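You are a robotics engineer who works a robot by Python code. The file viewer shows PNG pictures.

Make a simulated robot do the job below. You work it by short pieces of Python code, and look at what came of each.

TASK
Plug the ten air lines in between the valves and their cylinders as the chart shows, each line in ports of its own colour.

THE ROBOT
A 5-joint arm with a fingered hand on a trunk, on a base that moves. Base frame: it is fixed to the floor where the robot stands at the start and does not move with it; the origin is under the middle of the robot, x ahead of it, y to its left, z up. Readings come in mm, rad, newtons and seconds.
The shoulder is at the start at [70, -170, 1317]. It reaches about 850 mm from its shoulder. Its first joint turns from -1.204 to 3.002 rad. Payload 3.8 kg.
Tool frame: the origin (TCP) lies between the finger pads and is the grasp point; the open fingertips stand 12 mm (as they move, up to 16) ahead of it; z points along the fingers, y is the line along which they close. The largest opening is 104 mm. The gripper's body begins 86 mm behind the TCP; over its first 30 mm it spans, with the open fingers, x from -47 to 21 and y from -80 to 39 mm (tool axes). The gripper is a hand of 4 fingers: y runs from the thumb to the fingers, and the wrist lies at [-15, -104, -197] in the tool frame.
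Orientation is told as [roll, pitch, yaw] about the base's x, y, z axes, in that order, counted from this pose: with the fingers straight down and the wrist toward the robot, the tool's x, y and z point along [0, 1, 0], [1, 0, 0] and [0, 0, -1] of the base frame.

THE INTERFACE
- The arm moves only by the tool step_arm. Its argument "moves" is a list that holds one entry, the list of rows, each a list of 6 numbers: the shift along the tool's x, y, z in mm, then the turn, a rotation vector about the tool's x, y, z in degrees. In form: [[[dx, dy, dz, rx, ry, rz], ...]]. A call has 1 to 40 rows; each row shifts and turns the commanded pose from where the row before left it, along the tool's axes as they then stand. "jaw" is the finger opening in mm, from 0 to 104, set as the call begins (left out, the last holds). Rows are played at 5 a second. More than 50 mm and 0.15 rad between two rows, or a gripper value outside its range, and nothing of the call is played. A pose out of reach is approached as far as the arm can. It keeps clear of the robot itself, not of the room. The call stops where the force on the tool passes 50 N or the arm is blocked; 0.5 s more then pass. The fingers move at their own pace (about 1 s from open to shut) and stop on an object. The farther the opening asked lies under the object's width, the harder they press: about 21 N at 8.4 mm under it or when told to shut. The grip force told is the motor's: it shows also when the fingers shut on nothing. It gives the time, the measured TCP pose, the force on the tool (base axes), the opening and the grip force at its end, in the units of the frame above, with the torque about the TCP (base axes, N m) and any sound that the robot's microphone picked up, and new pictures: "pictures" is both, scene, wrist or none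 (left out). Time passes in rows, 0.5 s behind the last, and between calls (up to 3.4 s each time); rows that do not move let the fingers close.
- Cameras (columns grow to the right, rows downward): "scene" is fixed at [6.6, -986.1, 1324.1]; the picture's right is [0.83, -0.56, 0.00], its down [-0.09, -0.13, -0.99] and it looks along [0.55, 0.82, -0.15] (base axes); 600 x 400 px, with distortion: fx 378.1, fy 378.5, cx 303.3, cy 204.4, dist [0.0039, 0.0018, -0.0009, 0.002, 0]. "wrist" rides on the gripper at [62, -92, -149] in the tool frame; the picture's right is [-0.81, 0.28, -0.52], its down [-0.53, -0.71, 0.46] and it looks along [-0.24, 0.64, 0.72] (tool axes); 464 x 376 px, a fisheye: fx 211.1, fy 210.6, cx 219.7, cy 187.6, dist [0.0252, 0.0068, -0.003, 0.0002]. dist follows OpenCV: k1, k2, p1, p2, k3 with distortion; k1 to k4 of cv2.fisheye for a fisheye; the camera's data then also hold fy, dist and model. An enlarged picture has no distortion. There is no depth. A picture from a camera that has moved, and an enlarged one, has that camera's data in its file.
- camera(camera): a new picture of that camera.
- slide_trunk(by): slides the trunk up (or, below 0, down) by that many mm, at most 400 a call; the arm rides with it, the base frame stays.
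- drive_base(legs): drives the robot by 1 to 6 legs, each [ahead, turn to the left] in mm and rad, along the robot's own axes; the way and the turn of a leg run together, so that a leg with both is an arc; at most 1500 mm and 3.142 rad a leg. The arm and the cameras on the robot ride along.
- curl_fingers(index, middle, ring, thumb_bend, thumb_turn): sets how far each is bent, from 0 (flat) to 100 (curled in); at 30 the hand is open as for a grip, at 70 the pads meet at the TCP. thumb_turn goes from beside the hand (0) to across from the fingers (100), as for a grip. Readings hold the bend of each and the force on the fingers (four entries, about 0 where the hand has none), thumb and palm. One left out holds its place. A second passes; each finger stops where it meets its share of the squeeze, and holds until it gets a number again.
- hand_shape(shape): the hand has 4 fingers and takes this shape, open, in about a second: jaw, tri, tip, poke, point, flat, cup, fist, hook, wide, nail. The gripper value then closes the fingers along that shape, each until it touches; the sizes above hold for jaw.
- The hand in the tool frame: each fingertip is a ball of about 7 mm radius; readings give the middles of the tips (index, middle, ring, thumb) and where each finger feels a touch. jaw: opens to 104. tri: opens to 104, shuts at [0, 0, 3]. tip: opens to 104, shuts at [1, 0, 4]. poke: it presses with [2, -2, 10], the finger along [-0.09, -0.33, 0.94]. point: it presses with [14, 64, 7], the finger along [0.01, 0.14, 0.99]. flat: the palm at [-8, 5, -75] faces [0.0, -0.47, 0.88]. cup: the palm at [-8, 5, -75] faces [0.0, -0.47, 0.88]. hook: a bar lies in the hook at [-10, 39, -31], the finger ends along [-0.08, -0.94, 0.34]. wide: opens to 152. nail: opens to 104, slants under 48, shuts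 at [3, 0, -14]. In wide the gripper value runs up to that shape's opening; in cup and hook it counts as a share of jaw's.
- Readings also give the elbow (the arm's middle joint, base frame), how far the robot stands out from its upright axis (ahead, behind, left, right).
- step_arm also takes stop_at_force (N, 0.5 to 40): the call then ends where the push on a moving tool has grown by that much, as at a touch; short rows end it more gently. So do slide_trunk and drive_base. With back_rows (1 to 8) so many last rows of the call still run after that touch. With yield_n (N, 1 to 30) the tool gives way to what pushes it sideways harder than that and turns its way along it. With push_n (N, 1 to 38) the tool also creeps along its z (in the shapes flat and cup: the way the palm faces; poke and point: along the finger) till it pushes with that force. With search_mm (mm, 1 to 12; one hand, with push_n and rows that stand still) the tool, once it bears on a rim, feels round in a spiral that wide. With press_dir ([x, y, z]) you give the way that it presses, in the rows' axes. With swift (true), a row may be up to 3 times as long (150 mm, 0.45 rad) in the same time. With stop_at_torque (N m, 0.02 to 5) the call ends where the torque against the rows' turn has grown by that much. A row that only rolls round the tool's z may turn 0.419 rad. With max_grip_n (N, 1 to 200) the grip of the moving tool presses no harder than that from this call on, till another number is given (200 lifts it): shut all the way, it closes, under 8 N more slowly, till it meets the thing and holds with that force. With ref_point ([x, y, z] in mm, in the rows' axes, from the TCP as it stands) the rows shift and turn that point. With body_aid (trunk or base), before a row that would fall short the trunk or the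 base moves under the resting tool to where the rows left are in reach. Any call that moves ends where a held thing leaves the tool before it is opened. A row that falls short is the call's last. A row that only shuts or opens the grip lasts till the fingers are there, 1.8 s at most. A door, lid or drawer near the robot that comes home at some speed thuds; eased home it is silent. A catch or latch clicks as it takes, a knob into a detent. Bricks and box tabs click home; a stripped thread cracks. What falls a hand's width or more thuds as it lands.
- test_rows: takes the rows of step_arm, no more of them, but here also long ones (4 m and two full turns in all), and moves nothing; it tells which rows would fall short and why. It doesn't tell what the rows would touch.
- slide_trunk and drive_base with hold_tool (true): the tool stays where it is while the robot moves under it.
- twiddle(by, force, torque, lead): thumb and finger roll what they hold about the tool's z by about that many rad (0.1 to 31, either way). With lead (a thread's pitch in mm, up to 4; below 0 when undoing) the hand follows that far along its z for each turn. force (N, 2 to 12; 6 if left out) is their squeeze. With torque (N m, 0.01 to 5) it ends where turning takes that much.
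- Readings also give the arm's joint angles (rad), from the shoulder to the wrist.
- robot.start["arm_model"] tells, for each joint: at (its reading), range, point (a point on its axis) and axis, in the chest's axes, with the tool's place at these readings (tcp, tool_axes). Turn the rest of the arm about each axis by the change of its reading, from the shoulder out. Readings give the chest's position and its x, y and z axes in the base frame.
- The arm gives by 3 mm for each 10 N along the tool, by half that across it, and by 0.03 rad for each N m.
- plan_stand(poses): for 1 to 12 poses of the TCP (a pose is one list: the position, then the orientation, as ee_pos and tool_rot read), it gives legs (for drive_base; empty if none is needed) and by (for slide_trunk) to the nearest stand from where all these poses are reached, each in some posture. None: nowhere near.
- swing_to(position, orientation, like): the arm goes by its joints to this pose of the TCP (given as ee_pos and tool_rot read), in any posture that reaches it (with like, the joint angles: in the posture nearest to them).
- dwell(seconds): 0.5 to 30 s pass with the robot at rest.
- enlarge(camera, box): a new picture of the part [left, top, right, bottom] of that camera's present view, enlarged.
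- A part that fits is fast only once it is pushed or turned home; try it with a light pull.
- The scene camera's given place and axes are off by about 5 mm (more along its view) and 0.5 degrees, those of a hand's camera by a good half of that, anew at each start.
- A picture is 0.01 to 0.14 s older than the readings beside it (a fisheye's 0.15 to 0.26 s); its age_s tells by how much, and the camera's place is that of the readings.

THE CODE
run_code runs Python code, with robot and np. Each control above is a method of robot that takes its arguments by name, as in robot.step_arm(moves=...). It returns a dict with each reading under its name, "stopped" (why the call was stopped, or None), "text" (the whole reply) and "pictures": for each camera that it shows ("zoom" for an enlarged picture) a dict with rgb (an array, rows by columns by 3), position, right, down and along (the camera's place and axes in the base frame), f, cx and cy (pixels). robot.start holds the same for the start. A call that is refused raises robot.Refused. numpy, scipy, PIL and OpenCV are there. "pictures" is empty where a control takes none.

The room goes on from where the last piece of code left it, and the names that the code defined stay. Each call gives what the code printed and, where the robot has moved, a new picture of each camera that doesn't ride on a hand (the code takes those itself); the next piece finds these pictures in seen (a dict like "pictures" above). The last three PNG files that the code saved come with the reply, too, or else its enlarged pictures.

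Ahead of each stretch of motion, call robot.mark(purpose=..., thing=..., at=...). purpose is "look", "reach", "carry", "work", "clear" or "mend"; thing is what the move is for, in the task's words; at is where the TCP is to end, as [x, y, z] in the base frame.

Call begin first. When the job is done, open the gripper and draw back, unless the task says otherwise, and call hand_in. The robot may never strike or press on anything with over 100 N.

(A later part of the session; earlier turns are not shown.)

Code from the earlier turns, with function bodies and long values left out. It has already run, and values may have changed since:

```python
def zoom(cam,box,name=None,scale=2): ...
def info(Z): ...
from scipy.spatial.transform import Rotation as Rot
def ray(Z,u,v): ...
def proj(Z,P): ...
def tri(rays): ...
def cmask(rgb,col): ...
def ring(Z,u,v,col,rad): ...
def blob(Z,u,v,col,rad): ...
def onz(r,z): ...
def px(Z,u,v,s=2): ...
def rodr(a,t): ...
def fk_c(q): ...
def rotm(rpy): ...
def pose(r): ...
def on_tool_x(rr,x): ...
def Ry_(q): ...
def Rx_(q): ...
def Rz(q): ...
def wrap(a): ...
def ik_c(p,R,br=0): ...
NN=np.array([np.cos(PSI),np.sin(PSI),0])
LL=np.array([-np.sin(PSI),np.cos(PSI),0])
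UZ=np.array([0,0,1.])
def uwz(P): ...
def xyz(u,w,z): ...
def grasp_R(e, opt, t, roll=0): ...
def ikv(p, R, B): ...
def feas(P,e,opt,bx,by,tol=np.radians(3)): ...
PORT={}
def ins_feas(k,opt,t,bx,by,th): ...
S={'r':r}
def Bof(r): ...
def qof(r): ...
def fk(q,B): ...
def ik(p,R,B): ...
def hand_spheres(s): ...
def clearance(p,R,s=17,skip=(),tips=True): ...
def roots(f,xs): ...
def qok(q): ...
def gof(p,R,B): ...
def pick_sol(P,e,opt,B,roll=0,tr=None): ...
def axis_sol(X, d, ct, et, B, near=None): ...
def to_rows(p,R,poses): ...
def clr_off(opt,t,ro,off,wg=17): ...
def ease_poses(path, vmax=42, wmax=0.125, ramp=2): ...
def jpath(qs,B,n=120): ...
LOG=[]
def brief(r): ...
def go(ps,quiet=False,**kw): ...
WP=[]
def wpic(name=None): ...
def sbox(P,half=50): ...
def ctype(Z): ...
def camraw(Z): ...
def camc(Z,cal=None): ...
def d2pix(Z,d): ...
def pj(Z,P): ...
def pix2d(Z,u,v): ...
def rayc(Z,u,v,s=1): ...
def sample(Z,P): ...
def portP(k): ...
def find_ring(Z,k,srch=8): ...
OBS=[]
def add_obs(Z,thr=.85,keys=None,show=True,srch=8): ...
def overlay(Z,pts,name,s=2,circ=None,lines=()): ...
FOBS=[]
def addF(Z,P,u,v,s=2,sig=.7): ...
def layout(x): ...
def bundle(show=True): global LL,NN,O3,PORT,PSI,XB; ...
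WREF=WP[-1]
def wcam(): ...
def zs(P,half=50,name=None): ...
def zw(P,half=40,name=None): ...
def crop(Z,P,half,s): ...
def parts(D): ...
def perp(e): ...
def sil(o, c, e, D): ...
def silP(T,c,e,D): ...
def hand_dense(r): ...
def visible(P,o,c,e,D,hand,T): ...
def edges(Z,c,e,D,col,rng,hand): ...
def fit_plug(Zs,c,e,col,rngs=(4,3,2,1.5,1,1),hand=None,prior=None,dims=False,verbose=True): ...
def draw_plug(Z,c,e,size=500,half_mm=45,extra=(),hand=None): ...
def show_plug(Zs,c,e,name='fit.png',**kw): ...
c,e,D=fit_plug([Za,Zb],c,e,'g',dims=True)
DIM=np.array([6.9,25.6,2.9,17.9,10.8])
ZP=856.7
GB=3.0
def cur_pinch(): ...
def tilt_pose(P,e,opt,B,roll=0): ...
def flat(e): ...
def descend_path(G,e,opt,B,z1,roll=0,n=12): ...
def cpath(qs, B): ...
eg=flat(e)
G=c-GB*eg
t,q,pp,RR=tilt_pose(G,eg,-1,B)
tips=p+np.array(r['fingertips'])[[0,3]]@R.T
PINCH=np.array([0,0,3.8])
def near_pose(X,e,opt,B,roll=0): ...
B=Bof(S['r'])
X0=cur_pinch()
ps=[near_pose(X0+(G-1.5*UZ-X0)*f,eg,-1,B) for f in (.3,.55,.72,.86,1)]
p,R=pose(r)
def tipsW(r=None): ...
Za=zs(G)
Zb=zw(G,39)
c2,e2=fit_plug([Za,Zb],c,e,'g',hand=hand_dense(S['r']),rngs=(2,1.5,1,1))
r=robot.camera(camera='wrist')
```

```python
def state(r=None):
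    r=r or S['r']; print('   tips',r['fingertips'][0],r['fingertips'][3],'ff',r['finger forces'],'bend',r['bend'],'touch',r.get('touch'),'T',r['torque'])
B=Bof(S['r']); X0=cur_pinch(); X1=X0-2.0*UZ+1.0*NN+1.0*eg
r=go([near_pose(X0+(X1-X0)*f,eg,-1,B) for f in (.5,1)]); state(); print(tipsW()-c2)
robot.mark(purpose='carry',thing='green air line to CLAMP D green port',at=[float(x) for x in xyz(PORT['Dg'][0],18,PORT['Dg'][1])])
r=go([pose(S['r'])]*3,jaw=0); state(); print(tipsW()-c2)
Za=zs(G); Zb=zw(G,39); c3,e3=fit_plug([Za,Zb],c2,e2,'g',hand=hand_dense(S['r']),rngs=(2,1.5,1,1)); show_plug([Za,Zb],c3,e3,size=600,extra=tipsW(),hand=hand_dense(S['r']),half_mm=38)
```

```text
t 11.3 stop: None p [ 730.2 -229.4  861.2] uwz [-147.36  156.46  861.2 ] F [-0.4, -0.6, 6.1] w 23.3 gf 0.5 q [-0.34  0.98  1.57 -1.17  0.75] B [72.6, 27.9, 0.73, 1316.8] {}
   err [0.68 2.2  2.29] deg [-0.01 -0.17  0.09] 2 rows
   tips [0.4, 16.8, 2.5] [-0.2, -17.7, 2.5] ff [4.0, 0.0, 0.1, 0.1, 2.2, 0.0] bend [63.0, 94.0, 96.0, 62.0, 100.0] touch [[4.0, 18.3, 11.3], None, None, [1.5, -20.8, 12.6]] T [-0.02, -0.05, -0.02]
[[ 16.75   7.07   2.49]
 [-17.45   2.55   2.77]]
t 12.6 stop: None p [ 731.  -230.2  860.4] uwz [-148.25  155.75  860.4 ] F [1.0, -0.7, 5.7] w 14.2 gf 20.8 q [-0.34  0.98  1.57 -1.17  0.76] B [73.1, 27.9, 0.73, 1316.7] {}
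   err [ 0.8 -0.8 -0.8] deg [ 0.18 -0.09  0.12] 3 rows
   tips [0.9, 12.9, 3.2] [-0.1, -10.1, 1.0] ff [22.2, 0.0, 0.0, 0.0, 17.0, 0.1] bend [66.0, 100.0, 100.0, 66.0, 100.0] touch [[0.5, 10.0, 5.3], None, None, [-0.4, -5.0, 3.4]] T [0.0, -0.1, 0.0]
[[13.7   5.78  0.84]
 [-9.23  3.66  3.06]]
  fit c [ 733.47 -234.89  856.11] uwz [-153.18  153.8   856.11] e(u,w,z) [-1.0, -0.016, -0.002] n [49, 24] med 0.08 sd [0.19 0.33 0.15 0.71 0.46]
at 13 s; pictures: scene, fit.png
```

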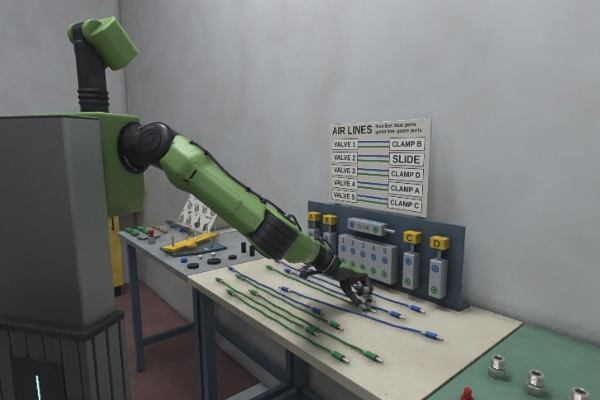

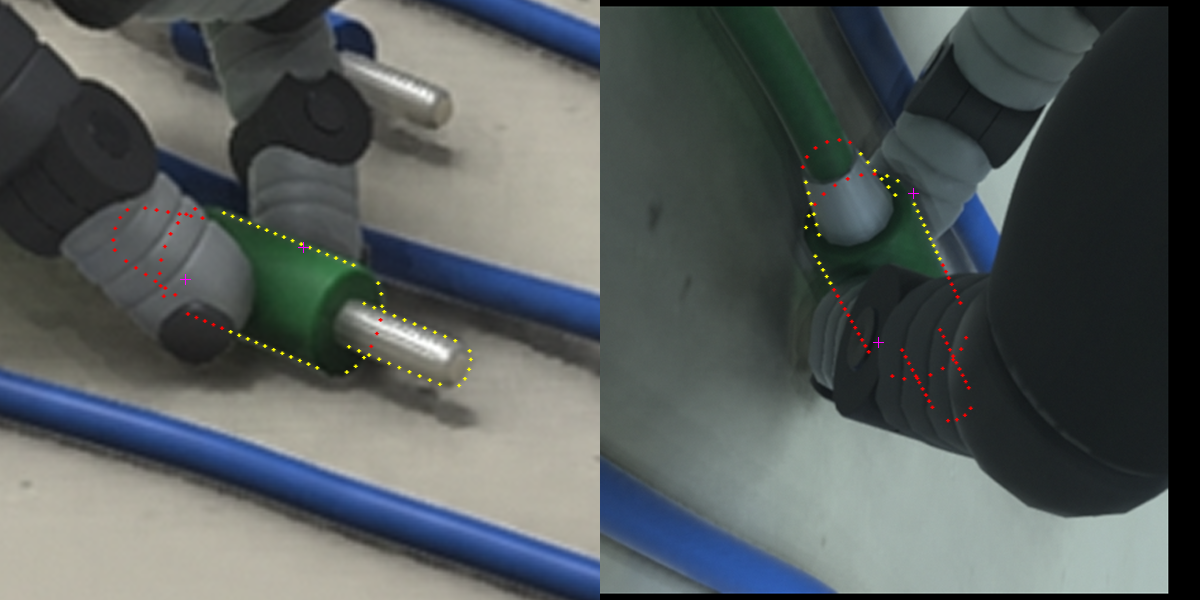

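```python
TIP=DIM[1]/2+DIM[3]
def inhand(c,e): p,R=pose(S['r']); return R.T@(c-p),R.T@e
def ins_pose(k,wtip,B,ct,et,near=None,off=(0,0),d=None):
    d=NN if d is None else d
    X=xyz(PORT[k][0]+off[0],wtip,PORT[k][1]+off[1]); s=axis_sol(X,d,ct+et*TIP,et,B,near); assert s,'no insertion pose'
    s.sort(key=lambda x:x[1][3]); return s[0]
def path_report(path,ct=None,et=None,s=14):
    cl=np.array([clearance(p,R,s) for p,R in path]); msg=f'min clr wall {cl[:,0].min():.0f} table {cl[:,1].min():.0f} plugs {cl[:,2].min():.0f}'
    if ct is not None:
        T=np.array([uwz(p+R@(ct+et*TIP)) for p,R in path]); msg+=f' tip w min {T[:,1].min():.0f} z min {T[:,2].min():.0f}'; print(np.round(T[::max(1,len(T)//8)]).astype(int).tolist())
    print(msg)
ct,et=inhand(c3,e3); print(ct,et,np.degrees(np.arcsin(et[2])))
B=Bof(S['r']); qs=[qof(S['r']),tilt_pose(cur_pinch()+30*UZ,eg,-1,B)[1],ins_pose('Dg',45,B,ct,et,off=(0,8))[1],ins_pose('Dg',10,B,ct,et)[1]]
print(np.array(qs)); path=cpath(qs,B); path_report(path,ct,et); ps=ease_poses(path,vmax=30); print(len(ps)); print(robot.test_rows(moves=[to_rows(*pose(S['r']),ps)])['text'])
```

```text
[-1.05  1.87  6.48] [-0.77  0.01  0.64] 39.88780447441929
[[-0.34  0.98  1.57 -1.17  0.76]
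 [-0.34  1.03  1.65 -1.28  0.73]
 [-0.11  0.97  1.14 -1.03 -1.54]
 [ 0.1   0.91  0.91 -0.91 -1.69]]
[[-184, 153, 856], [-186, 152, 890], [-198, 146, 898], [-218, 131, 911], [-235, 107, 923], [-248, 79, 927], [-260, 57, 922], [-273, 41, 913]]
min clr wall 36 table 11 plugs 99 tip w min 10 z min 856
21
every row is in reach
fingertips at the last pose, as now bent (base frame): [[854.0, -339.0, 893.0], [817.0, -291.0, 910.0], [824.0, -274.0, 912.0], [854.0, -337.0, 916.0]]
at 13 s; pictures: scene
```

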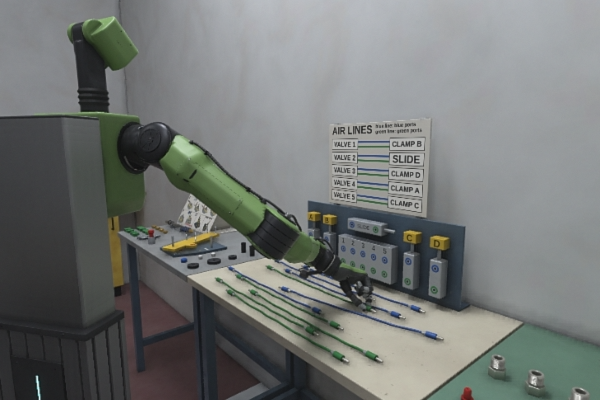

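```python
r=go(ps); state()
def held_now(): p,R=pose(S['r']); return p+R@ct,R@et
c,e=held_now(); Za=zs(c); Zb=zw(c,39); hd=hand_dense(S['r'])
c4,e4_=fit_plug([Za,Zb],c,e,'g',hand=hd,rngs=(3,2,1.5,1,1)); print(inhand(c4,e4_),'tip',uwz(c4+e4_*TIP),PORT['Dg'])
show_plug([Za,Zb],c4,e4_,size=600,extra=[portP('Dg')],hand=hd,half_mm=50)
W=wpic('w.png'); zoom('scene',[200,200,500,400],'a.png',2); None
```

```text
t 17.3 stop: None p [ 853.9 -337.3  905.7] uwz [-268.09   45.25  905.7 ] F [0.1, -0.5, -0.2] w 11.5 gf 9.2 q [ 0.12  0.91  0.9  -0.91 -1.7 ] B [73.1, 27.8, 0.73, 1316.9] {}
   err [ 0.7  -2.24 -3.25] deg [ 0.01  0.62 -0.44] 21 rows
   tips [1.2, 12.1, 3.7] [-0.9, -11.8, 1.5] ff [8.1, 0.1, 0.0, 0.0, 7.7, 0.0] bend [66.0, 100.0, 100.0, 66.0, 100.0] touch [[1.7, 7.1, 3.9], None, None, [1.4, -7.1, 3.2]] T [0.03, -0.02, -0.02]
  fit c [ 860.67 -340.61  903.84] uwz [-272.12   38.88  903.84] e(u,w,z) [-0.11, -0.994, -0.005] n [50, 24] med 0.06 sd [0.3  0.11 0.09 0.34 0.28]
(array([-2.35,  1.77,  7.18]), array([-0.7 , -0.  ,  0.72])) tip [-275.48    8.36  903.7 ] (np.float64(-269.9121278475588), np.float64(906.8514302031942))
at 18 s; pictures: scene, fit.png, w.png, a.png
```

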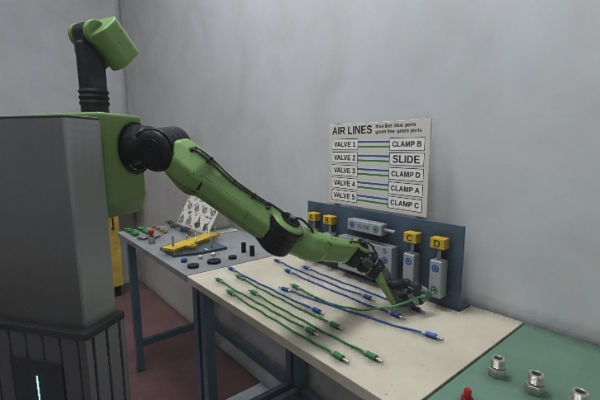

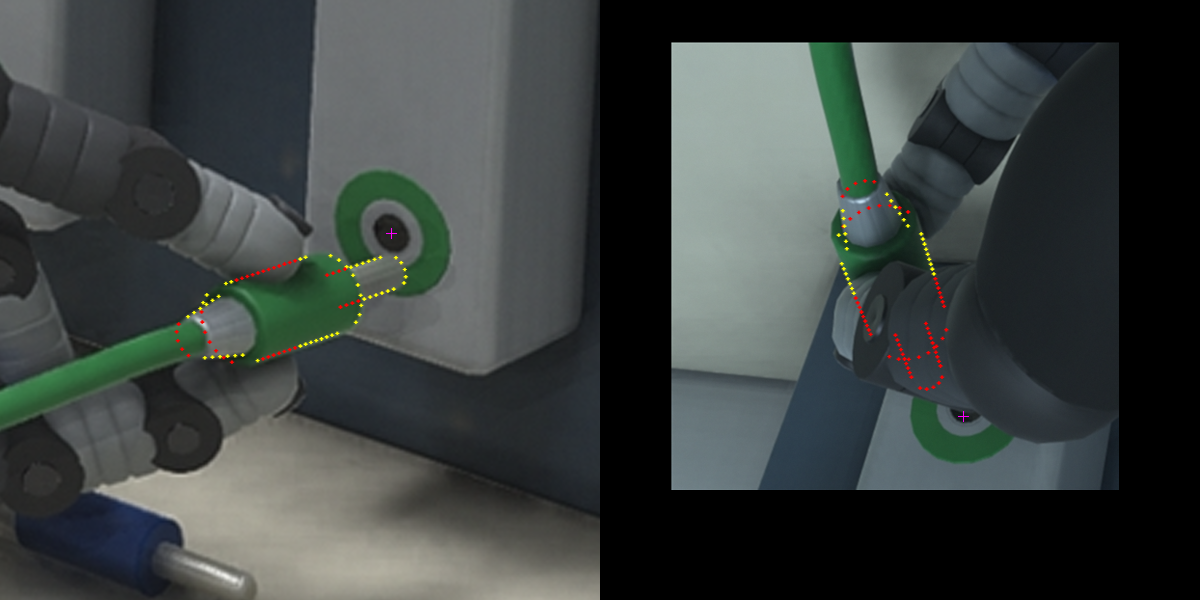

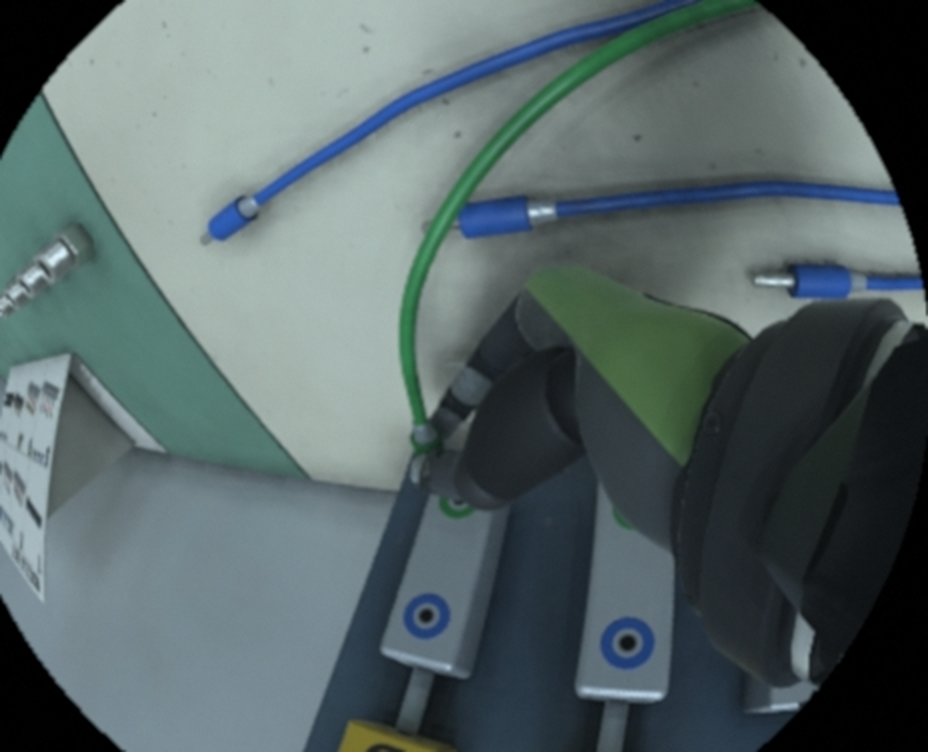

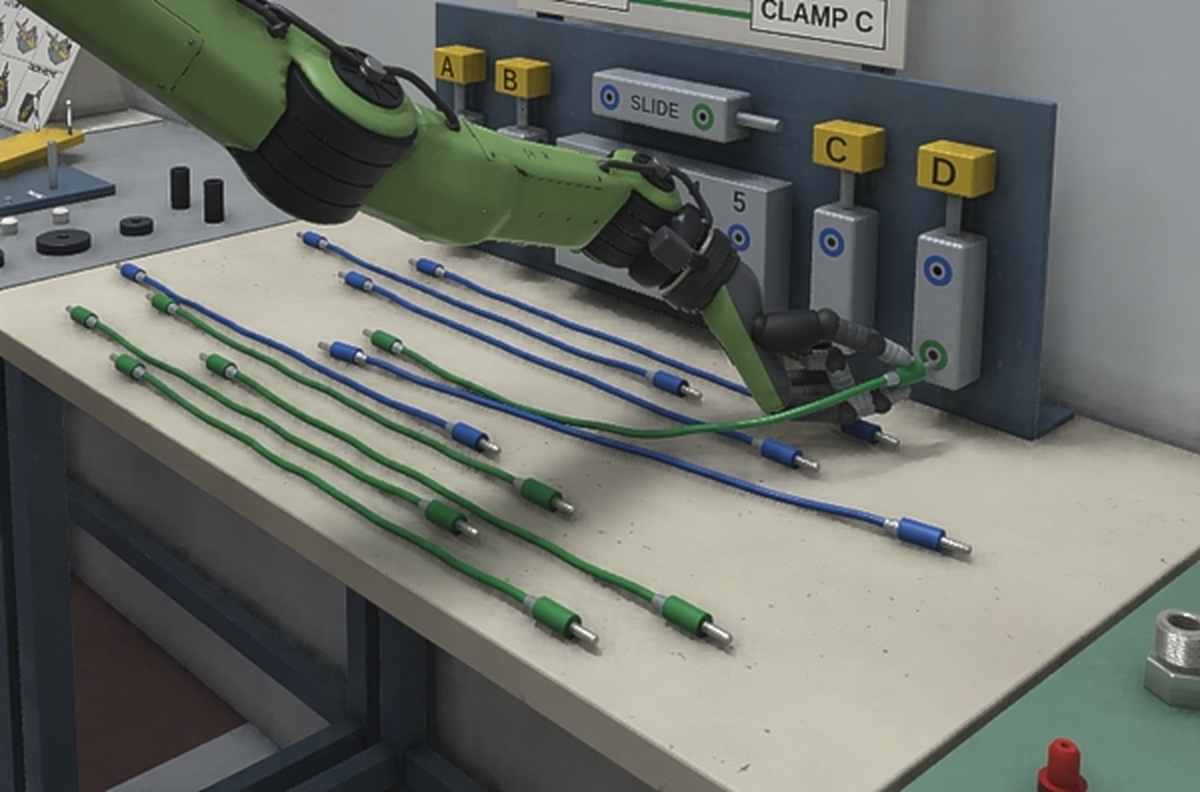

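```python
for k in ('Db','Cb'):
    Z=zw(portP(k),39); add_obs(Z,.85,keys=[k],srch=5)
bundle()
c4,e4_=fit_plug([Za,Zb],c4,e4_,'g',hand=hd,rngs=(1,1)); ct,et=inhand(c4,e4_)
def meas_held(col,k=None,name='fit.png',rngs=(2.5,2,1.5,1,1),show=True):
    global ct,et,Za,Zb
    c,e=held_now(); Za=zs(c); Zb=zw(c,39); hd=hand_dense(S['r'])
    c,e=fit_plug([Za,Zb],c,e,col,hand=hd,rngs=rngs); ct,et=inhand(c,e); T=uwz(c+e*TIP)
    print('   ct',ct,'et',et,'tilt',round(float(np.degrees(np.arcsin(et[2]))),1),'tip err(u,w,z)',T-np.array([PORT[k][0],0,PORT[k][1]]) if k else T)
    if show: show_plug([Za,Zb],c,e,name=name,size=500,extra=[portP(k)] if k else [],hand=hd,half_mm=45)
    return c,e
B=Bof(S['r']); x1=ins_pose('Dg',7,B,ct,et); x2=ins_pose('Dg',3,B,ct,et); print(np.degrees(x2[0]),clearance(x2[2],x2[3],14))
path=cpath([qof(S['r']),x1[1],x2[1]],B); r=go(ease_poses(path,vmax=8,wmax=.06)); state(); meas_held('g','Dg'); None
```

```text
wrist Db:0.94(0.3,-2.1) 
wrist Cb:0.94(0.7,-1.8) 
scene [ 3.26  0.63 -3.09] [-0.23 -0.26  0.32] wrist [-1.17  1.82 -4.07] [-0.01  0.13 -0.03]
panel [869.11 -65.37] 6.267382533377345 [ 46.03 180.06 270.12 906.47  47.14  64.1   52.04 141.27] sd [0.71 0.67] 0.3152480278339031
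rms scene 0.06930526332981243 wrist 0.3317804687863323
F [0.6, 0.9, 1.3, 0.6, 0.4, 0.7]
  fit c [ 859.12 -341.12  904.03] uwz [-273.01   40.03  904.03] e(u,w,z) [-0.108, -0.994, -0.003] n [51, 28] med 0.06 sd [0.23 0.1  0.08 0.28 0.23]
-91.14048423288968 (29.113022656245228, 16.706731931580748, 99.0)
t 19.3 stop: None p [ 858.2 -332.6  906.7] uwz [-264.44   40.02  906.7 ] F [0.5, -0.5, -0.6] w 11.6 gf 9.5 q [ 0.04  0.93  0.94 -0.83 -1.72] B [73.0, 27.7, 0.73, 1316.9] {}
   err [-1.29  1.83 -1.48] deg [ 0.19 -0.34  0.26] 5 rows
   tips [1.2, 12.1, 3.7] [-0.9, -11.8, 1.5] ff [7.2, 0.0, 0.0, 0.1, 7.0, 0.0] bend [66.0, 100.0, 100.0, 66.0, 100.0] touch [[1.9, 6.7, 3.7], None, None, [1.2, -6.1, 3.1]] T [-0.02, -0.02, -0.02]
  fit c [ 863.54 -339.04  906.33] uwz [-271.43   35.41  906.33] e(u,w,z) [-0.157, -0.987, 0.043] n [61, 35] med 0.1 sd [0.26 0.08 0.07 0.28 0.23]
   ct [1.8  0.5  8.17] et [-0.57 -0.04  0.82] tilt 54.9 tip err(u,w,z) [-6.14  5.12  1.18]
at 20 s; pictures: scene, fit.png
```

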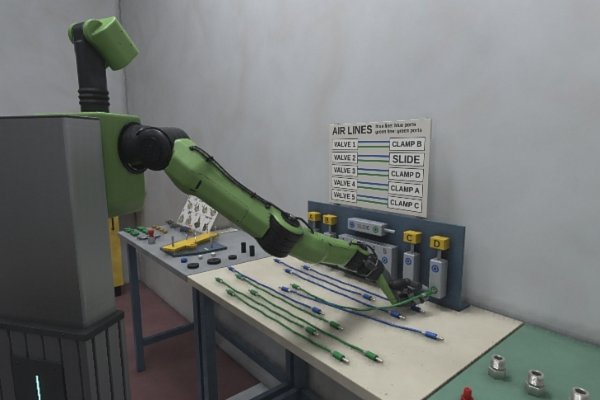

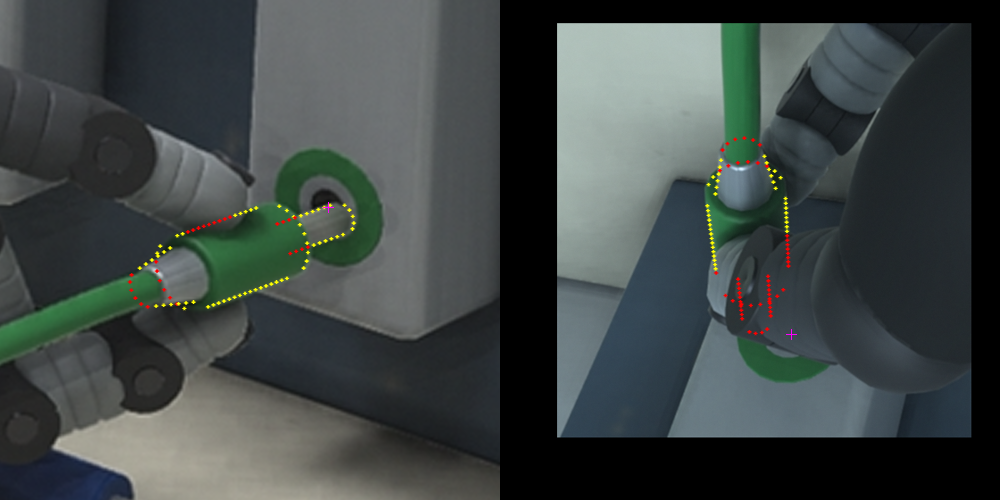

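```python
W=wpic('w.png')
for Wk in WP:
    p,R=Wk['pose']; o,M=camraw(Wk); print(R.T@(o-p),np.degrees(Rot.from_matrix(R.T@M).as_rotvec()))
for r in LOG:
    p,R=pose(r); p2,R2=fk(qof(r),Bof(r)); print(r['clock'],p-p2,np.degrees(Rot.from_matrix(R@R2.T).as_rotvec()),r['chest position'])
for k in ('Db','Cb'):
    Z=zw(portP(k),39); print(k,find_ring(Z,k,5)[:2])
print(ct,et,inhand(c4,e4_))
```

```text
[  61.7   -94.35 -148.09] [-33.41  48.09 142.51]
[  63.65  -95.15 -147.3 ] [-33.37  48.25 142.53]
[  62.03  -94.72 -149.94] [-33.36  48.26 142.46]
[  62.03  -94.72 -149.94] [-33.36  48.26 142.46]
[  63.3   -92.18 -151.42] [-33.42  48.3  142.55]
[  63.57  -93.14 -150.22] [-33.4   48.24 142.51]
5.2 [ 0.41 -0.55  2.07] [-0.03  0.06  0.07] [-0.2, -0.7, 1316.6]
9.0 [ 0.72  0.51 -1.16] [-0.   -0.01 -0.15] [73.5, 26.9, 1317.4]
10.5 [-0.69 -0.26 -0.64] [-0.03  0.06  0.08] [73.4, 26.9, 1317.4]
11.3 [1.22 1.12 1.46] [ 0.1  -0.11 -0.02] [72.6, 27.9, 1316.8]
12.6 [ 0.63 -0.5   0.52] [ 0.04 -0.01  0.02] [73.1, 27.9, 1316.7]
17.3 [ 1.47 -0.7  -0.82] [ 0.09  0.03 -0.07] [73.1, 27.8, 1316.9]
19.3 [ 0.79  0.12 -0.95] [-0.06  0.01  0.03] [73.0, 27.7, 1316.9]
Db (0.9456768035888672, array([-0.26, -0.36]))
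Cb (0.9416075348854065, array([ 0.51, -0.35]))
[1.8  0.5  8.17] [-0.57 -0.04  0.82] (array([6.13, 2.82, 5.91]), array([-0.62,  0.01,  0.79]))
at 20 s; pictures: w.png
```

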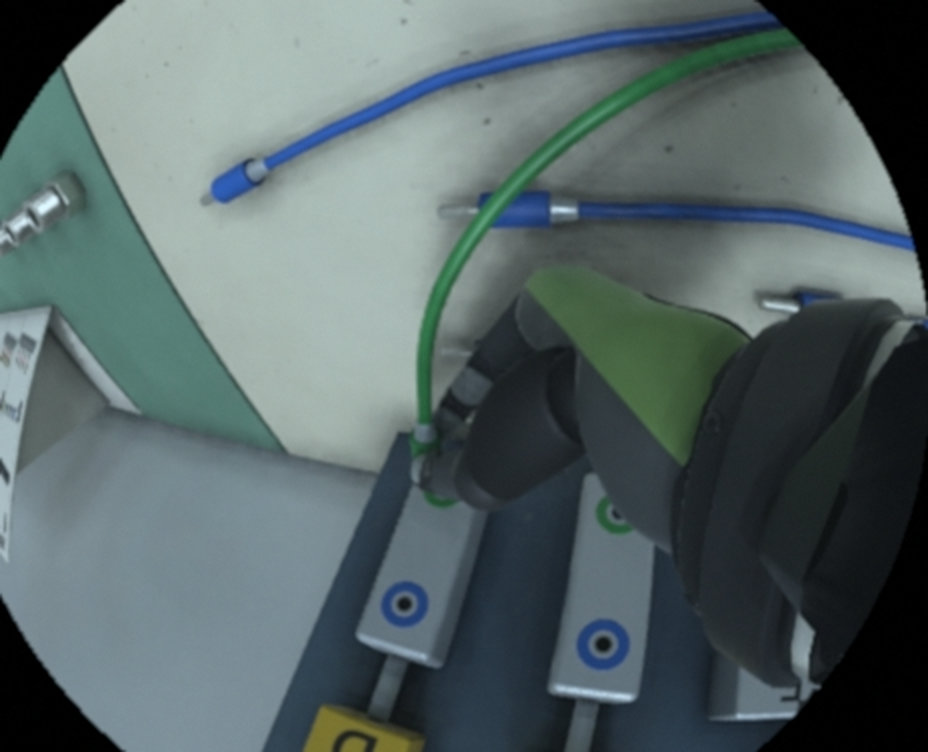

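```python
for k in ('Db','Cb'):
    Z=zw(portP(k),39); add_obs(Z,.85,keys=[k],srch=5)
add_obs(WP[-1],.8,keys=['Db','Cb'],srch=5); add_obs(WP[-2],.8,keys=['Db','Cb'],srch=5)
FOBS=[(Z,P,d,1.2) for Z,P,d,s in FOBS]
bundle()
for Z,k,d in OBS:
    if ctype(Z)=='wrist' and Z['position'][2]<1400:
        o,M=camc(Z); dd=M@d; X=o+dd*((portP(k)-o)@NN)/(dd@NN); print(k,np.round(Z['position']),(uwz(X)-uwz(portP(k)))[[0,2]],end=' | ')
print()
for Wk,r in ((WP[0],robot.start),(WP[1],LOG[0]),(WP[4],LOG[5]),(WP[5],LOG[6])):
    p,R=fk(qof(r),Bof(r)); o,M=camraw(Wk); print(R.T@(o-p))
```

```text
wrist Db:0.95(-0.3,-0.4) 
wrist Cb:0.94(0.5,-0.3) 
wrist Db:0.96(-0.9,-0.6) Cb:0.97(0.2,-0.6) 
wrist Db:0.96(-0.7,-1.0) Cb:0.97(0.0,-0.7) 
scene [ 2.76  0.73 -2.46] [-0.25 -0.24  0.32] wrist [-1.44  2.48 -3.53] [-0.01  0.13 -0.02]
panel [868.35 -66.2 ] 6.268989289850008 [ 45.96 179.76 269.69 906.44  47.08  64.06  51.95 141.1 ] sd [0.87 0.79] 0.43548265899371
rms scene 0.06719843150984312 wrist 0.28618481211441643
F [0.8, 1.2, 1.7, 0.9, 1.0, 1.3]
3g [622. -91. 993.] [ 0.14 -0.16] | 3b [622. -91. 993.] [-0.09 -0.14] | 4g [622. -91. 993.] [ 0.22 -0.25] | 4b [622. -91. 993.] [ 0.17 -0.25] | 5g [622. -91. 993.] [ 0.26 -0.27] | 5b [622. -91. 993.] [ 0.25 -0.31] | Cg [622. -91. 993.] [ 0.44 -0.52] | Sg [622. -91. 993.] [ 0.1  -0.19] | 3g [622. -91. 993.] [-0.11  0.26] | 3b [622. -91. 993.] [-0.11  0.26] | 4g [622. -91. 993.] [-0.18  0.24] | 4b [622. -91. 993.] [-0.2   0.24] | 5g [622. -91. 993.] [-0.25  0.23] | 5b [622. -91. 993.] [-0.26  0.25] | Cg [622. -91. 993.] [-0.46  0.3 ] | Dg [622. -91. 993.] [-0.46  0.3 ] | Db [ 702. -278. 1000.] [ 0.28 -0.21] | Cb [ 702. -278. 1000.] [0.17 0.05] | Db [ 700. -289.  998.] [0.22 0.18] | Cb [ 700. -289.  998.] [0.35 0.2 ] | Db [ 700. -289.  998.] [-0.46 -0.07]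 | Cb [ 700. -289.  998.] [ 0.05 -0.  ] | Db [ 702. -278. 1000.] [-0.28 -0.48] | Cb [ 702. -278. 1000.] [-0.12 -0.17] | 
[  61.53  -94.5  -148.29]
[  61.91  -94.67 -148.23]
[  62.66  -91.54 -149.83]
[  62.97  -92.18 -149.7 ]
at 20 s; pictures: 076_zoom.png, 077_zoom.png
```

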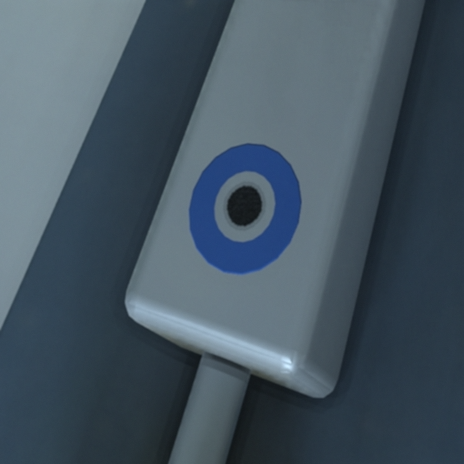

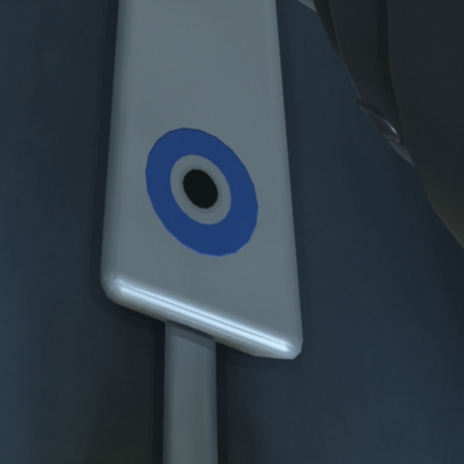

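```python
OC=np.array([62.8,-93.6,-149.6]); MC=Rot.from_matrix(np.array([Wk['pose'][1].T@camraw(Wk)[1] for Wk in WP[1:]])).mean().as_matrix()
def pose_read(r): return np.array(r['ee_pos'],float),rotm(r['tool_rot'])
def pose_cam(Z): o,M=camraw(Z); R=M@MC.T; return o-R@OC,R
def pose(r):
    W=r.get('W') or r.get('pictures',{}).get('wrist')
    return pose_cam(W) if W is not None else pose_read(r)
def wcam():
    p,R=pose(S['r']); Z={k:WREF[k] for k in ('f','fy','cx','cy','dist','model')}; M2=R@MC; Z.update(position=p+R@OC,right=M2[:,0],down=M2[:,1],along=M2[:,2]); return Z
LOG[5]['W']=WP[4]; LOG[6]['W']=WP[5]; S['r']=LOG[6]
pa,Ra=pose(LOG[5]); pb,Rb=pose(LOG[6]); pr,Rr=pose_read(LOG[5])
print('actual',pb-pa,'commanded',x2[2]-pr,'rot err',np.degrees(Rot.from_matrix((Rb@Ra.T)@(x2[3]@Rr.T).T).as_rotvec()))
def go(ps,quiet=False,start=None,**kw):
    rows=to_rows(*(start or pose(S['r'])),ps); r=robot.step_arm(moves=[rows],pictures='wrist',**kw); S['r']=r; LOG.append(r); S['cmd']=ps[-1]
    p,R=pose(r)
    if not quiet:
        brief(r); print('   err(u,w,z)',uwz(p)-uwz(ps[-1][0]),'deg',np.degrees(Rot.from_matrix(R@ps[-1][1].T).as_rotvec()),len(rows),'rows')
    return r
def brief(r):
    p,R=pose(r); F=np.array(r['contact_force']); print('t',r['clock'],'stop:',r['stopped'],'uwz',uwz(p),'F(u,w,z)',np.array([F@LL,-F@NN,F[2]]),'w',r['gripper_width'],'gf',r['grasp_force'],'q',qof(r),'zs',r['chest position'][2], {k:r[k] for k in r if 'sound' in k or 'hear' in k or 'micro' in k})
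ct,et=inhand(*fit_plug([Za,Zb],*[x for x in (pose_read(LOG[6])[0]+pose_read(LOG[6])[1]@ct,pose_read(LOG[6])[1]@et)],'g',hand=hand_dense(S['r']),rngs=(2,1.5,1,1)))
meas_held('g','Dg'); None
```

```text
actual [5.01 3.47 2.  ] commanded [5.59 3.03 2.29] rot err [ 0.1  -0.35  0.26]
  fit c [ 863.06 -339.38  906.32] uwz [-270.97   35.09  906.32] e(u,w,z) [-0.159, -0.986, 0.043] n [60, 36] med 0.08 sd [0.18 0.06 0.06 0.22 0.19]
  fit c [ 863.05 -339.43  906.32] uwz [-271.02   35.1   906.32] e(u,w,z) [-0.161, -0.986, 0.042] n [61, 35] med 0.09 sd [0.19 0.06 0.06 0.23 0.19]
   ct [1.7  0.1  8.64] et [-0.57 -0.04  0.82] tilt 55.1 tip err(u,w,z) [-6.27  4.83  1.17]
at 20 s; pictures: fit.png
```

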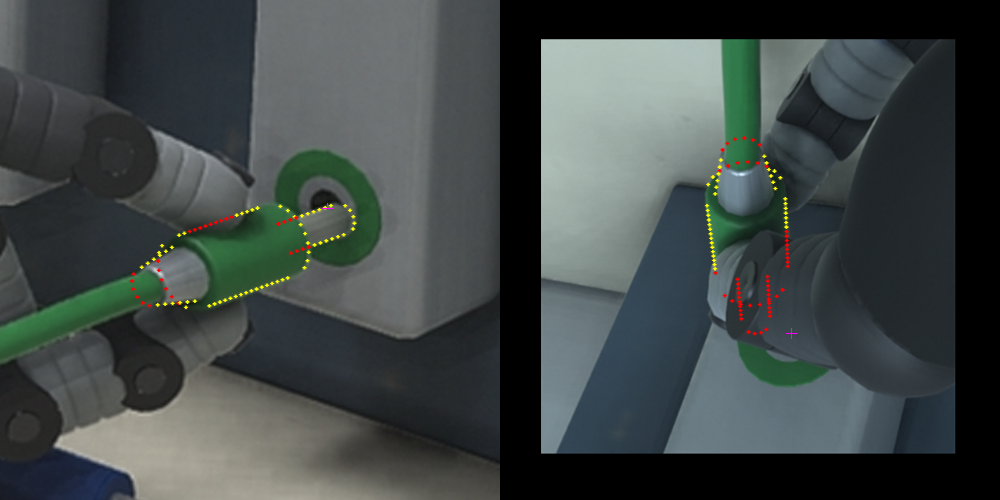

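```python
robot.mark(purpose='work',thing='green plug into CLAMP D green port',at=[float(x) for x in xyz(PORT['Dg'][0],18,PORT['Dg'][1])])
def shift_poses(ds,B=None):
    # translate the held plug's tip by the given (u,w,z) shifts, keeping its direction; blended on the measured pose
    B=Bof(S['r']); c,e=held_now(); X0=c+e*TIP; p,R=pose(S['r'])
    def sol(X):
        s=axis_sol(X,e,ct+et*TIP,et,B); s.sort(key=lambda x:Rot.from_matrix(x[3]@R.T).magnitude()); return s[0]
    s0=sol(X0); out=[]
    for i,d in enumerate(ds):
        s=sol(X0+d[0]*LL-d[1]*NN+d[2]*UZ); out.append((s[2],s[3]))
    return out
c,e=held_now(); T=uwz(c+e*TIP)-np.array([PORT['Dg'][0],0,PORT['Dg'][1]]); eu=np.array([e@LL,-e@NN,e[2]])
ds=[-T*np.array([.6,.3,.6]),-T+eu*-1.5,-T,-T+eu*1.5,-T+eu*3]
r=go(shift_poses(ds),stop_at_force=3); state(); meas_held('g','Dg'); None
```

```text
t 21.3 stop: None uwz [-257.76   32.45  905.61] F(u,w,z) [-1.02 -0.09 -0.3 ] w 11.6 gf 9.6 q [ 0.09  0.91  0.91 -0.82 -1.75] zs 1316.9 {}
   err(u,w,z) [0.24 0.11 0.25] deg [-0.38  0.13  0.07] 5 rows
   tips [1.2, 12.1, 3.7] [-0.7, -10.6, 2.8] ff [7.0, 0.1, 0.0, 0.1, 6.8, 0.0] bend [66.0, 100.0, 100.0, 66.0, 100.0] touch [[2.7, 6.7, 3.7], None, None, [1.2, -6.1, 4.6]] T [0.03, 0.01, 0.0]
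  fit c [ 870.   -332.82  905.18] uwz [-265.21   27.48  905.18] e(u,w,z) [-0.155, -0.987, 0.031] n [61, 35] med 0.08 sd [0.22 0.08 0.07 0.28 0.21]
   ct [1.9  0.48 8.75] et [-0.57 -0.03  0.82] tilt 54.9 tip err(u,w,z) [-0.28 -2.83 -0.31]
at 22 s; pictures: scene, fit.png
```

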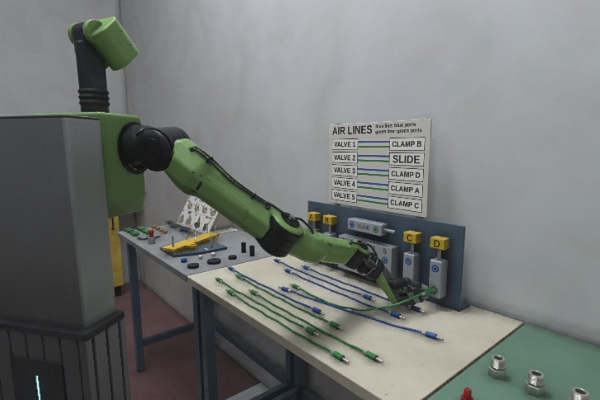

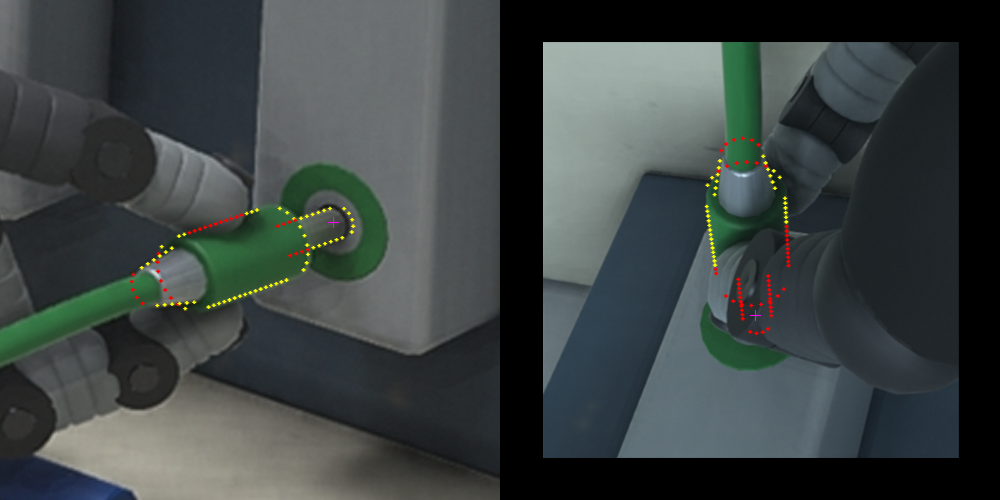

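```python
c,e=held_now(); C=uwz(c)-np.array([PORT['Dg'][0],0,PORT['Dg'][1]]); print(C)
lat=np.array([-C[0],0,-C[2]]); ds=[lat*f+np.array([0,-a,0]) for f,a in ((.4,.7),(.8,1.7),(1,3.5),(1,6),(1,8.5),(1,11),(1,13),(1,15),(1,16.5),(1,18))]
r=go(shift_poses(ds),stop_at_force=10); state(); print(r['text']); meas_held('g','Dg'); None
```

```text
[ 4.48 27.48 -1.26]
t 24.1 stop: stopped in row 10: the force on the tool changed by as much as was asked; the commanded pose now lies on the row's line, as far along as the tool got uwz [-260.92   21.34  905.63] F(u,w,z) [0.96 4.12 1.5 ] w 11.1 gf 21.0 q [ 0.16  0.9   0.81 -0.76 -1.8 ] zs 1317.0 {}
   err(u,w,z) [ 1.33  6.88 -1.39] deg [-0.36 -0.15 -0.11] 10 rows
   tips [2.2, 10.6, 2.6] [0.4, -11.0, 1.2] ff [17.0, 0.1, 0.1, 0.0, 19.9, 0.0] bend [68.0, 100.0, 100.0, 66.0, 100.0] touch [[2.9, 7.5, 3.3], None, None, [2.1, -7.0, 3.2]] T [-0.04, -0.06, 0.02]
clock: 24.1
ee_pos: [876.3, -329.0, 906.9]
tool_rot: [-1.445, 1.556, 1.036]
contact_force: [-4.2, 0.5, 1.5]
torque: [-0.04, -0.06, 0.02]
gripper_width: 11.1
grasp_force: 21.0
shape: tip
bend: [68.0, 100.0, 100.0, 66.0, 100.0]
finger forces: [17.0, 0.1, 0.1, 0.0, 19.9, 0.0]
fingertips: [[2.2, 10.6, 2.6], [-7.7, -2.2, -59.8], [-25.0, -3.6, -65.6], [0.4, -11.0, 1.2]]
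touch: [[2.9, 7.5, 3.3], -, -, [2.1, -7.0, 3.2]]
joint angles: [0.164, 0.901, 0.0, 0.812, 0.0, -0.763, -1.799]
elbow: [464.3, -208.2, 1108.5]
joints allow a turn about the tool's z of: [0.0, 0.0]
trunk travel left (down, up): [-770.0, 170.0]
robot x, y, heading: [72.1, 26.6, 0.729]
stands out: [394.0, 272.0, 309.0, 816.0]
chest position: [72.2, 27.7, 1317.0]
chest axes: [[0.745, 0.667, 0.0005], [-0.667, 0.745, -0.0007], [-0.0009, 0.0002, 1.0]]
stopped in row 10: the force on the tool changed by as much as was asked; the commanded pose now lies on the row's line, as far along as the tool got
  fit c [ 881.   -335.48  905.3 ] uwz [-269.06   16.83  905.3 ] e(u,w,z) [-0.01, -1.0, 0.026] n [49, 27] med 0.1 sd [0.25 0.1  0.08 0.28 0.26]
   ct [2.7  0.28 8.9 ] et [-0.69 -0.02  0.72] tilt 46.5 tip err(u,w,z) [  0.31 -13.86  -0.34]
at 24 s; pictures: scene, fit.png
```

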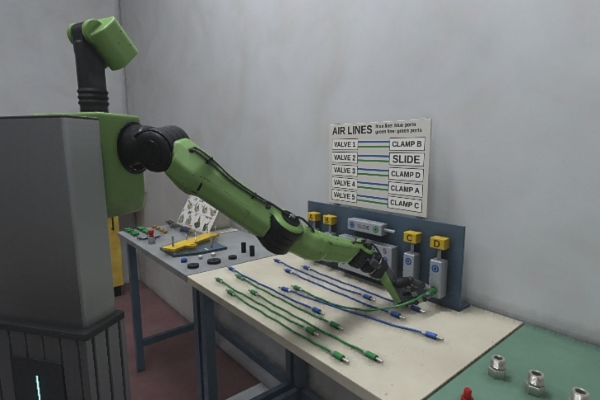

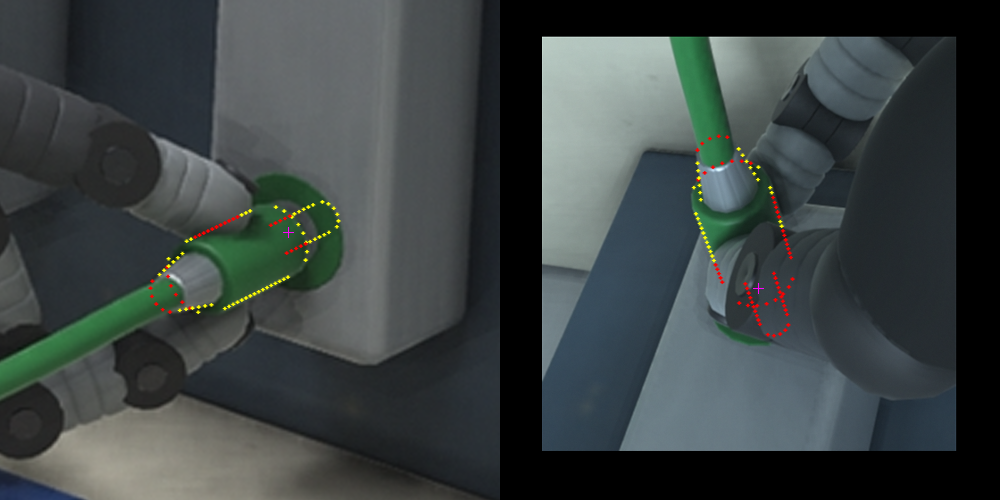

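```python
r=go(shift_poses([(0,-a,0) for a in (2,4,5.5,7,8.5,10,11.5)]),stop_at_force=19); state(); print({k:v for k,v in r.items() if k not in ('pictures','text') and k not in LOG[0]}); meas_held('g','Dg'); None
```

```text
t 26.1 stop: None uwz [-258.54   14.69  905.23] F(u,w,z) [ 3.99 12.54  2.4 ] w 12.1 gf 20.8 q [ 0.24  0.89  0.73 -0.73 -1.85] zs 1317.4 {'heard': 'snap'}
   err(u,w,z) [ 2.39  4.84 -0.56] deg [-0.23  0.13 -0.38] 7 rows
   tips [2.7, 11.0, 2.3] [2.7, -11.2, 2.0] ff [17.4, 0.1, 0.1, 0.0, 22.1, 0.1] bend [69.0, 100.0, 100.0, 66.0, 100.0] touch [[3.2, 5.3, 4.1], None, None, [3.1, -6.2, 3.0]] T [-0.02, -0.01, -0.04]
{'touch': [[3.2, 5.3, 4.1], None, None, [3.1, -6.2, 3.0]], 'heard': 'snap'}
  fit c [ 887.01 -333.94  904.38] uwz [-268.18   10.69  904.38] e(u,w,z) [0.013, -0.998, 0.065] n [36, 25] med 0.06 sd [0.36 0.11 0.1  0.35 0.34]
   ct [4.09 0.61 9.61] et [-0.71 -0.06  0.7 ] tilt 44.6 tip err(u,w,z) [  1.92 -19.94  -0.05]
at 26 s; pictures: scene, fit.png
```

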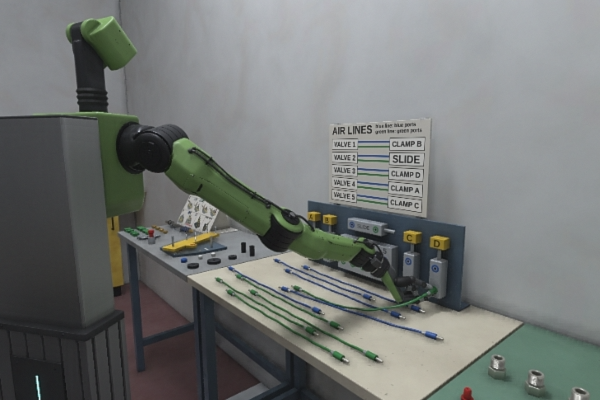

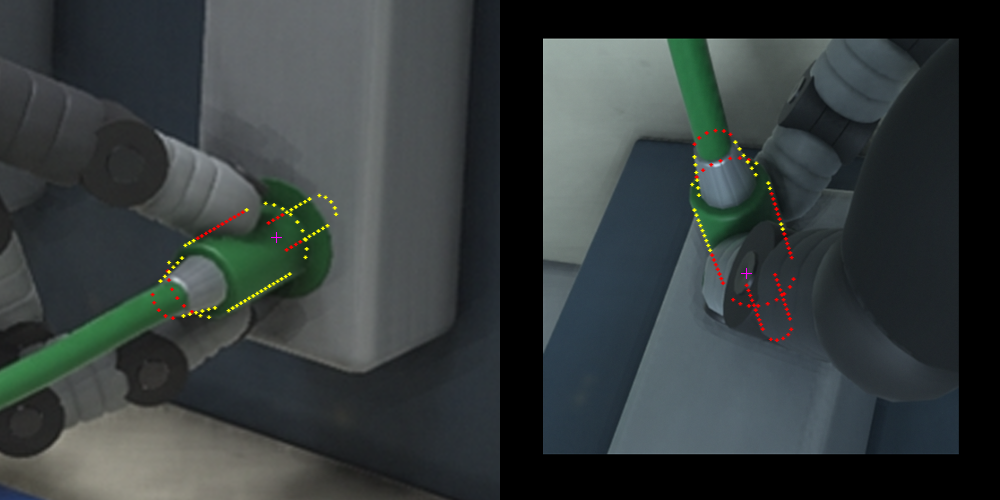

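```python
pc,Rc=S['cmd']; ps=shift_poses([(-1,0,0),(-1.5,1.5,0),(-2,3,0),(-2,3.2,0),(-2,3.2,0)])
r=go(ps,start=(pc,Rc)); state(); meas_held('g','Dg',show=False); print(r.get('heard'))
```

```text
t 27.1 stop: None uwz [-259.7    15.94  904.7 ] F(u,w,z) [2.33 1.96 1.1 ] w 11.9 gf 21.3 q [ 0.21  0.89  0.77 -0.75 -1.82] zs 1316.8 {}
   err(u,w,z) [ 0.84 -1.95 -0.5 ] deg [ 0.04 -0.22 -0.01] 5 rows
   tips [2.7, 11.0, 2.3] [1.1, -10.2, 1.9] ff [15.2, 0.1, 0.0, 0.0, 17.0, 0.0] bend [70.0, 100.0, 100.0, 66.0, 100.0] touch [[3.3, 5.9, 3.9], None, None, [2.6, -6.7, 4.0]] T [0.01, -0.04, 0.02]
  fit c [ 886.12 -335.3   904.42] uwz [-269.43   11.73  904.42] e(u,w,z) [-0.031, -0.999, 0.011] n [33, 28] med 0.08 sd [0.37 0.1  0.09 0.33 0.3 ]
   ct [3.99 0.09 9.83] et [-0.68 -0.    0.73] tilt 47.3 tip err(u,w,z) [ -0.69 -18.96  -1.68]
None
at 27 s; pictures: scene, 093_zoom.png, 094_zoom.png
```

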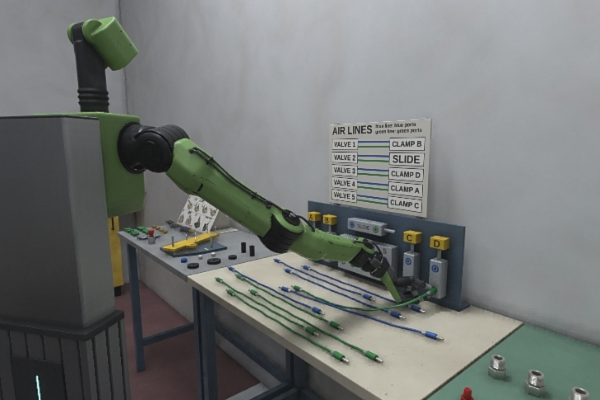

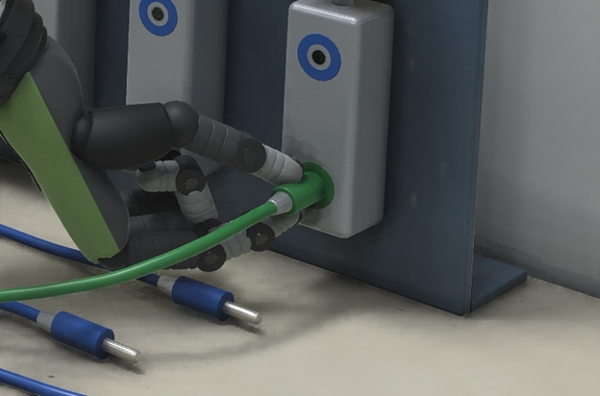

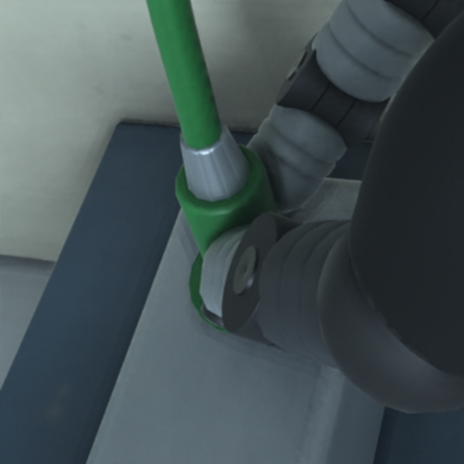

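```python
r=go(shift_poses([(-.5,2,0),(-.5,3.5,0),(-.5,3.5,0),(-.5,3.5,0)])); state(); meas_held('g','Dg',show=True); print(r.get('heard'))
```

```text
t 28.4 stop: None uwz [-257.26   20.23  904.72] F(u,w,z) [5.02 0.86 0.7 ] w 7.6 gf 4.8 q [ 0.18  0.9   0.81 -0.76 -1.8 ] zs 1316.8 {}
   err(u,w,z) [2.95 0.79 0.05] deg [-0.2   0.14  0.25] 4 rows
   tips [2.2, 7.2, 2.8] [-2.7, -5.5, 0.3] ff [1.4, 0.0, 0.0, 0.0, 5.2, 0.0] bend [71.0, 94.0, 97.0, 69.0, 100.0] touch [[3.0, 1.4, 4.0], None, None, [1.2, -4.4, 7.9]] T [-0.02, -0.03, 0.01]
  fit c [ 885.4  -332.99  903.12] uwz [-267.06   12.19  903.12] e(u,w,z) [0.042, -0.997, 0.064] n [41, 11] med 0.13 sd [0.84 0.28 0.17 0.32 0.34]
   ct [ 1.44  1.48 12.61] et [-0.73 -0.06  0.68] tilt 43.2 tip err(u,w,z) [  3.91 -18.42  -1.36]
None
at 28 s; pictures: scene, fit.png
```

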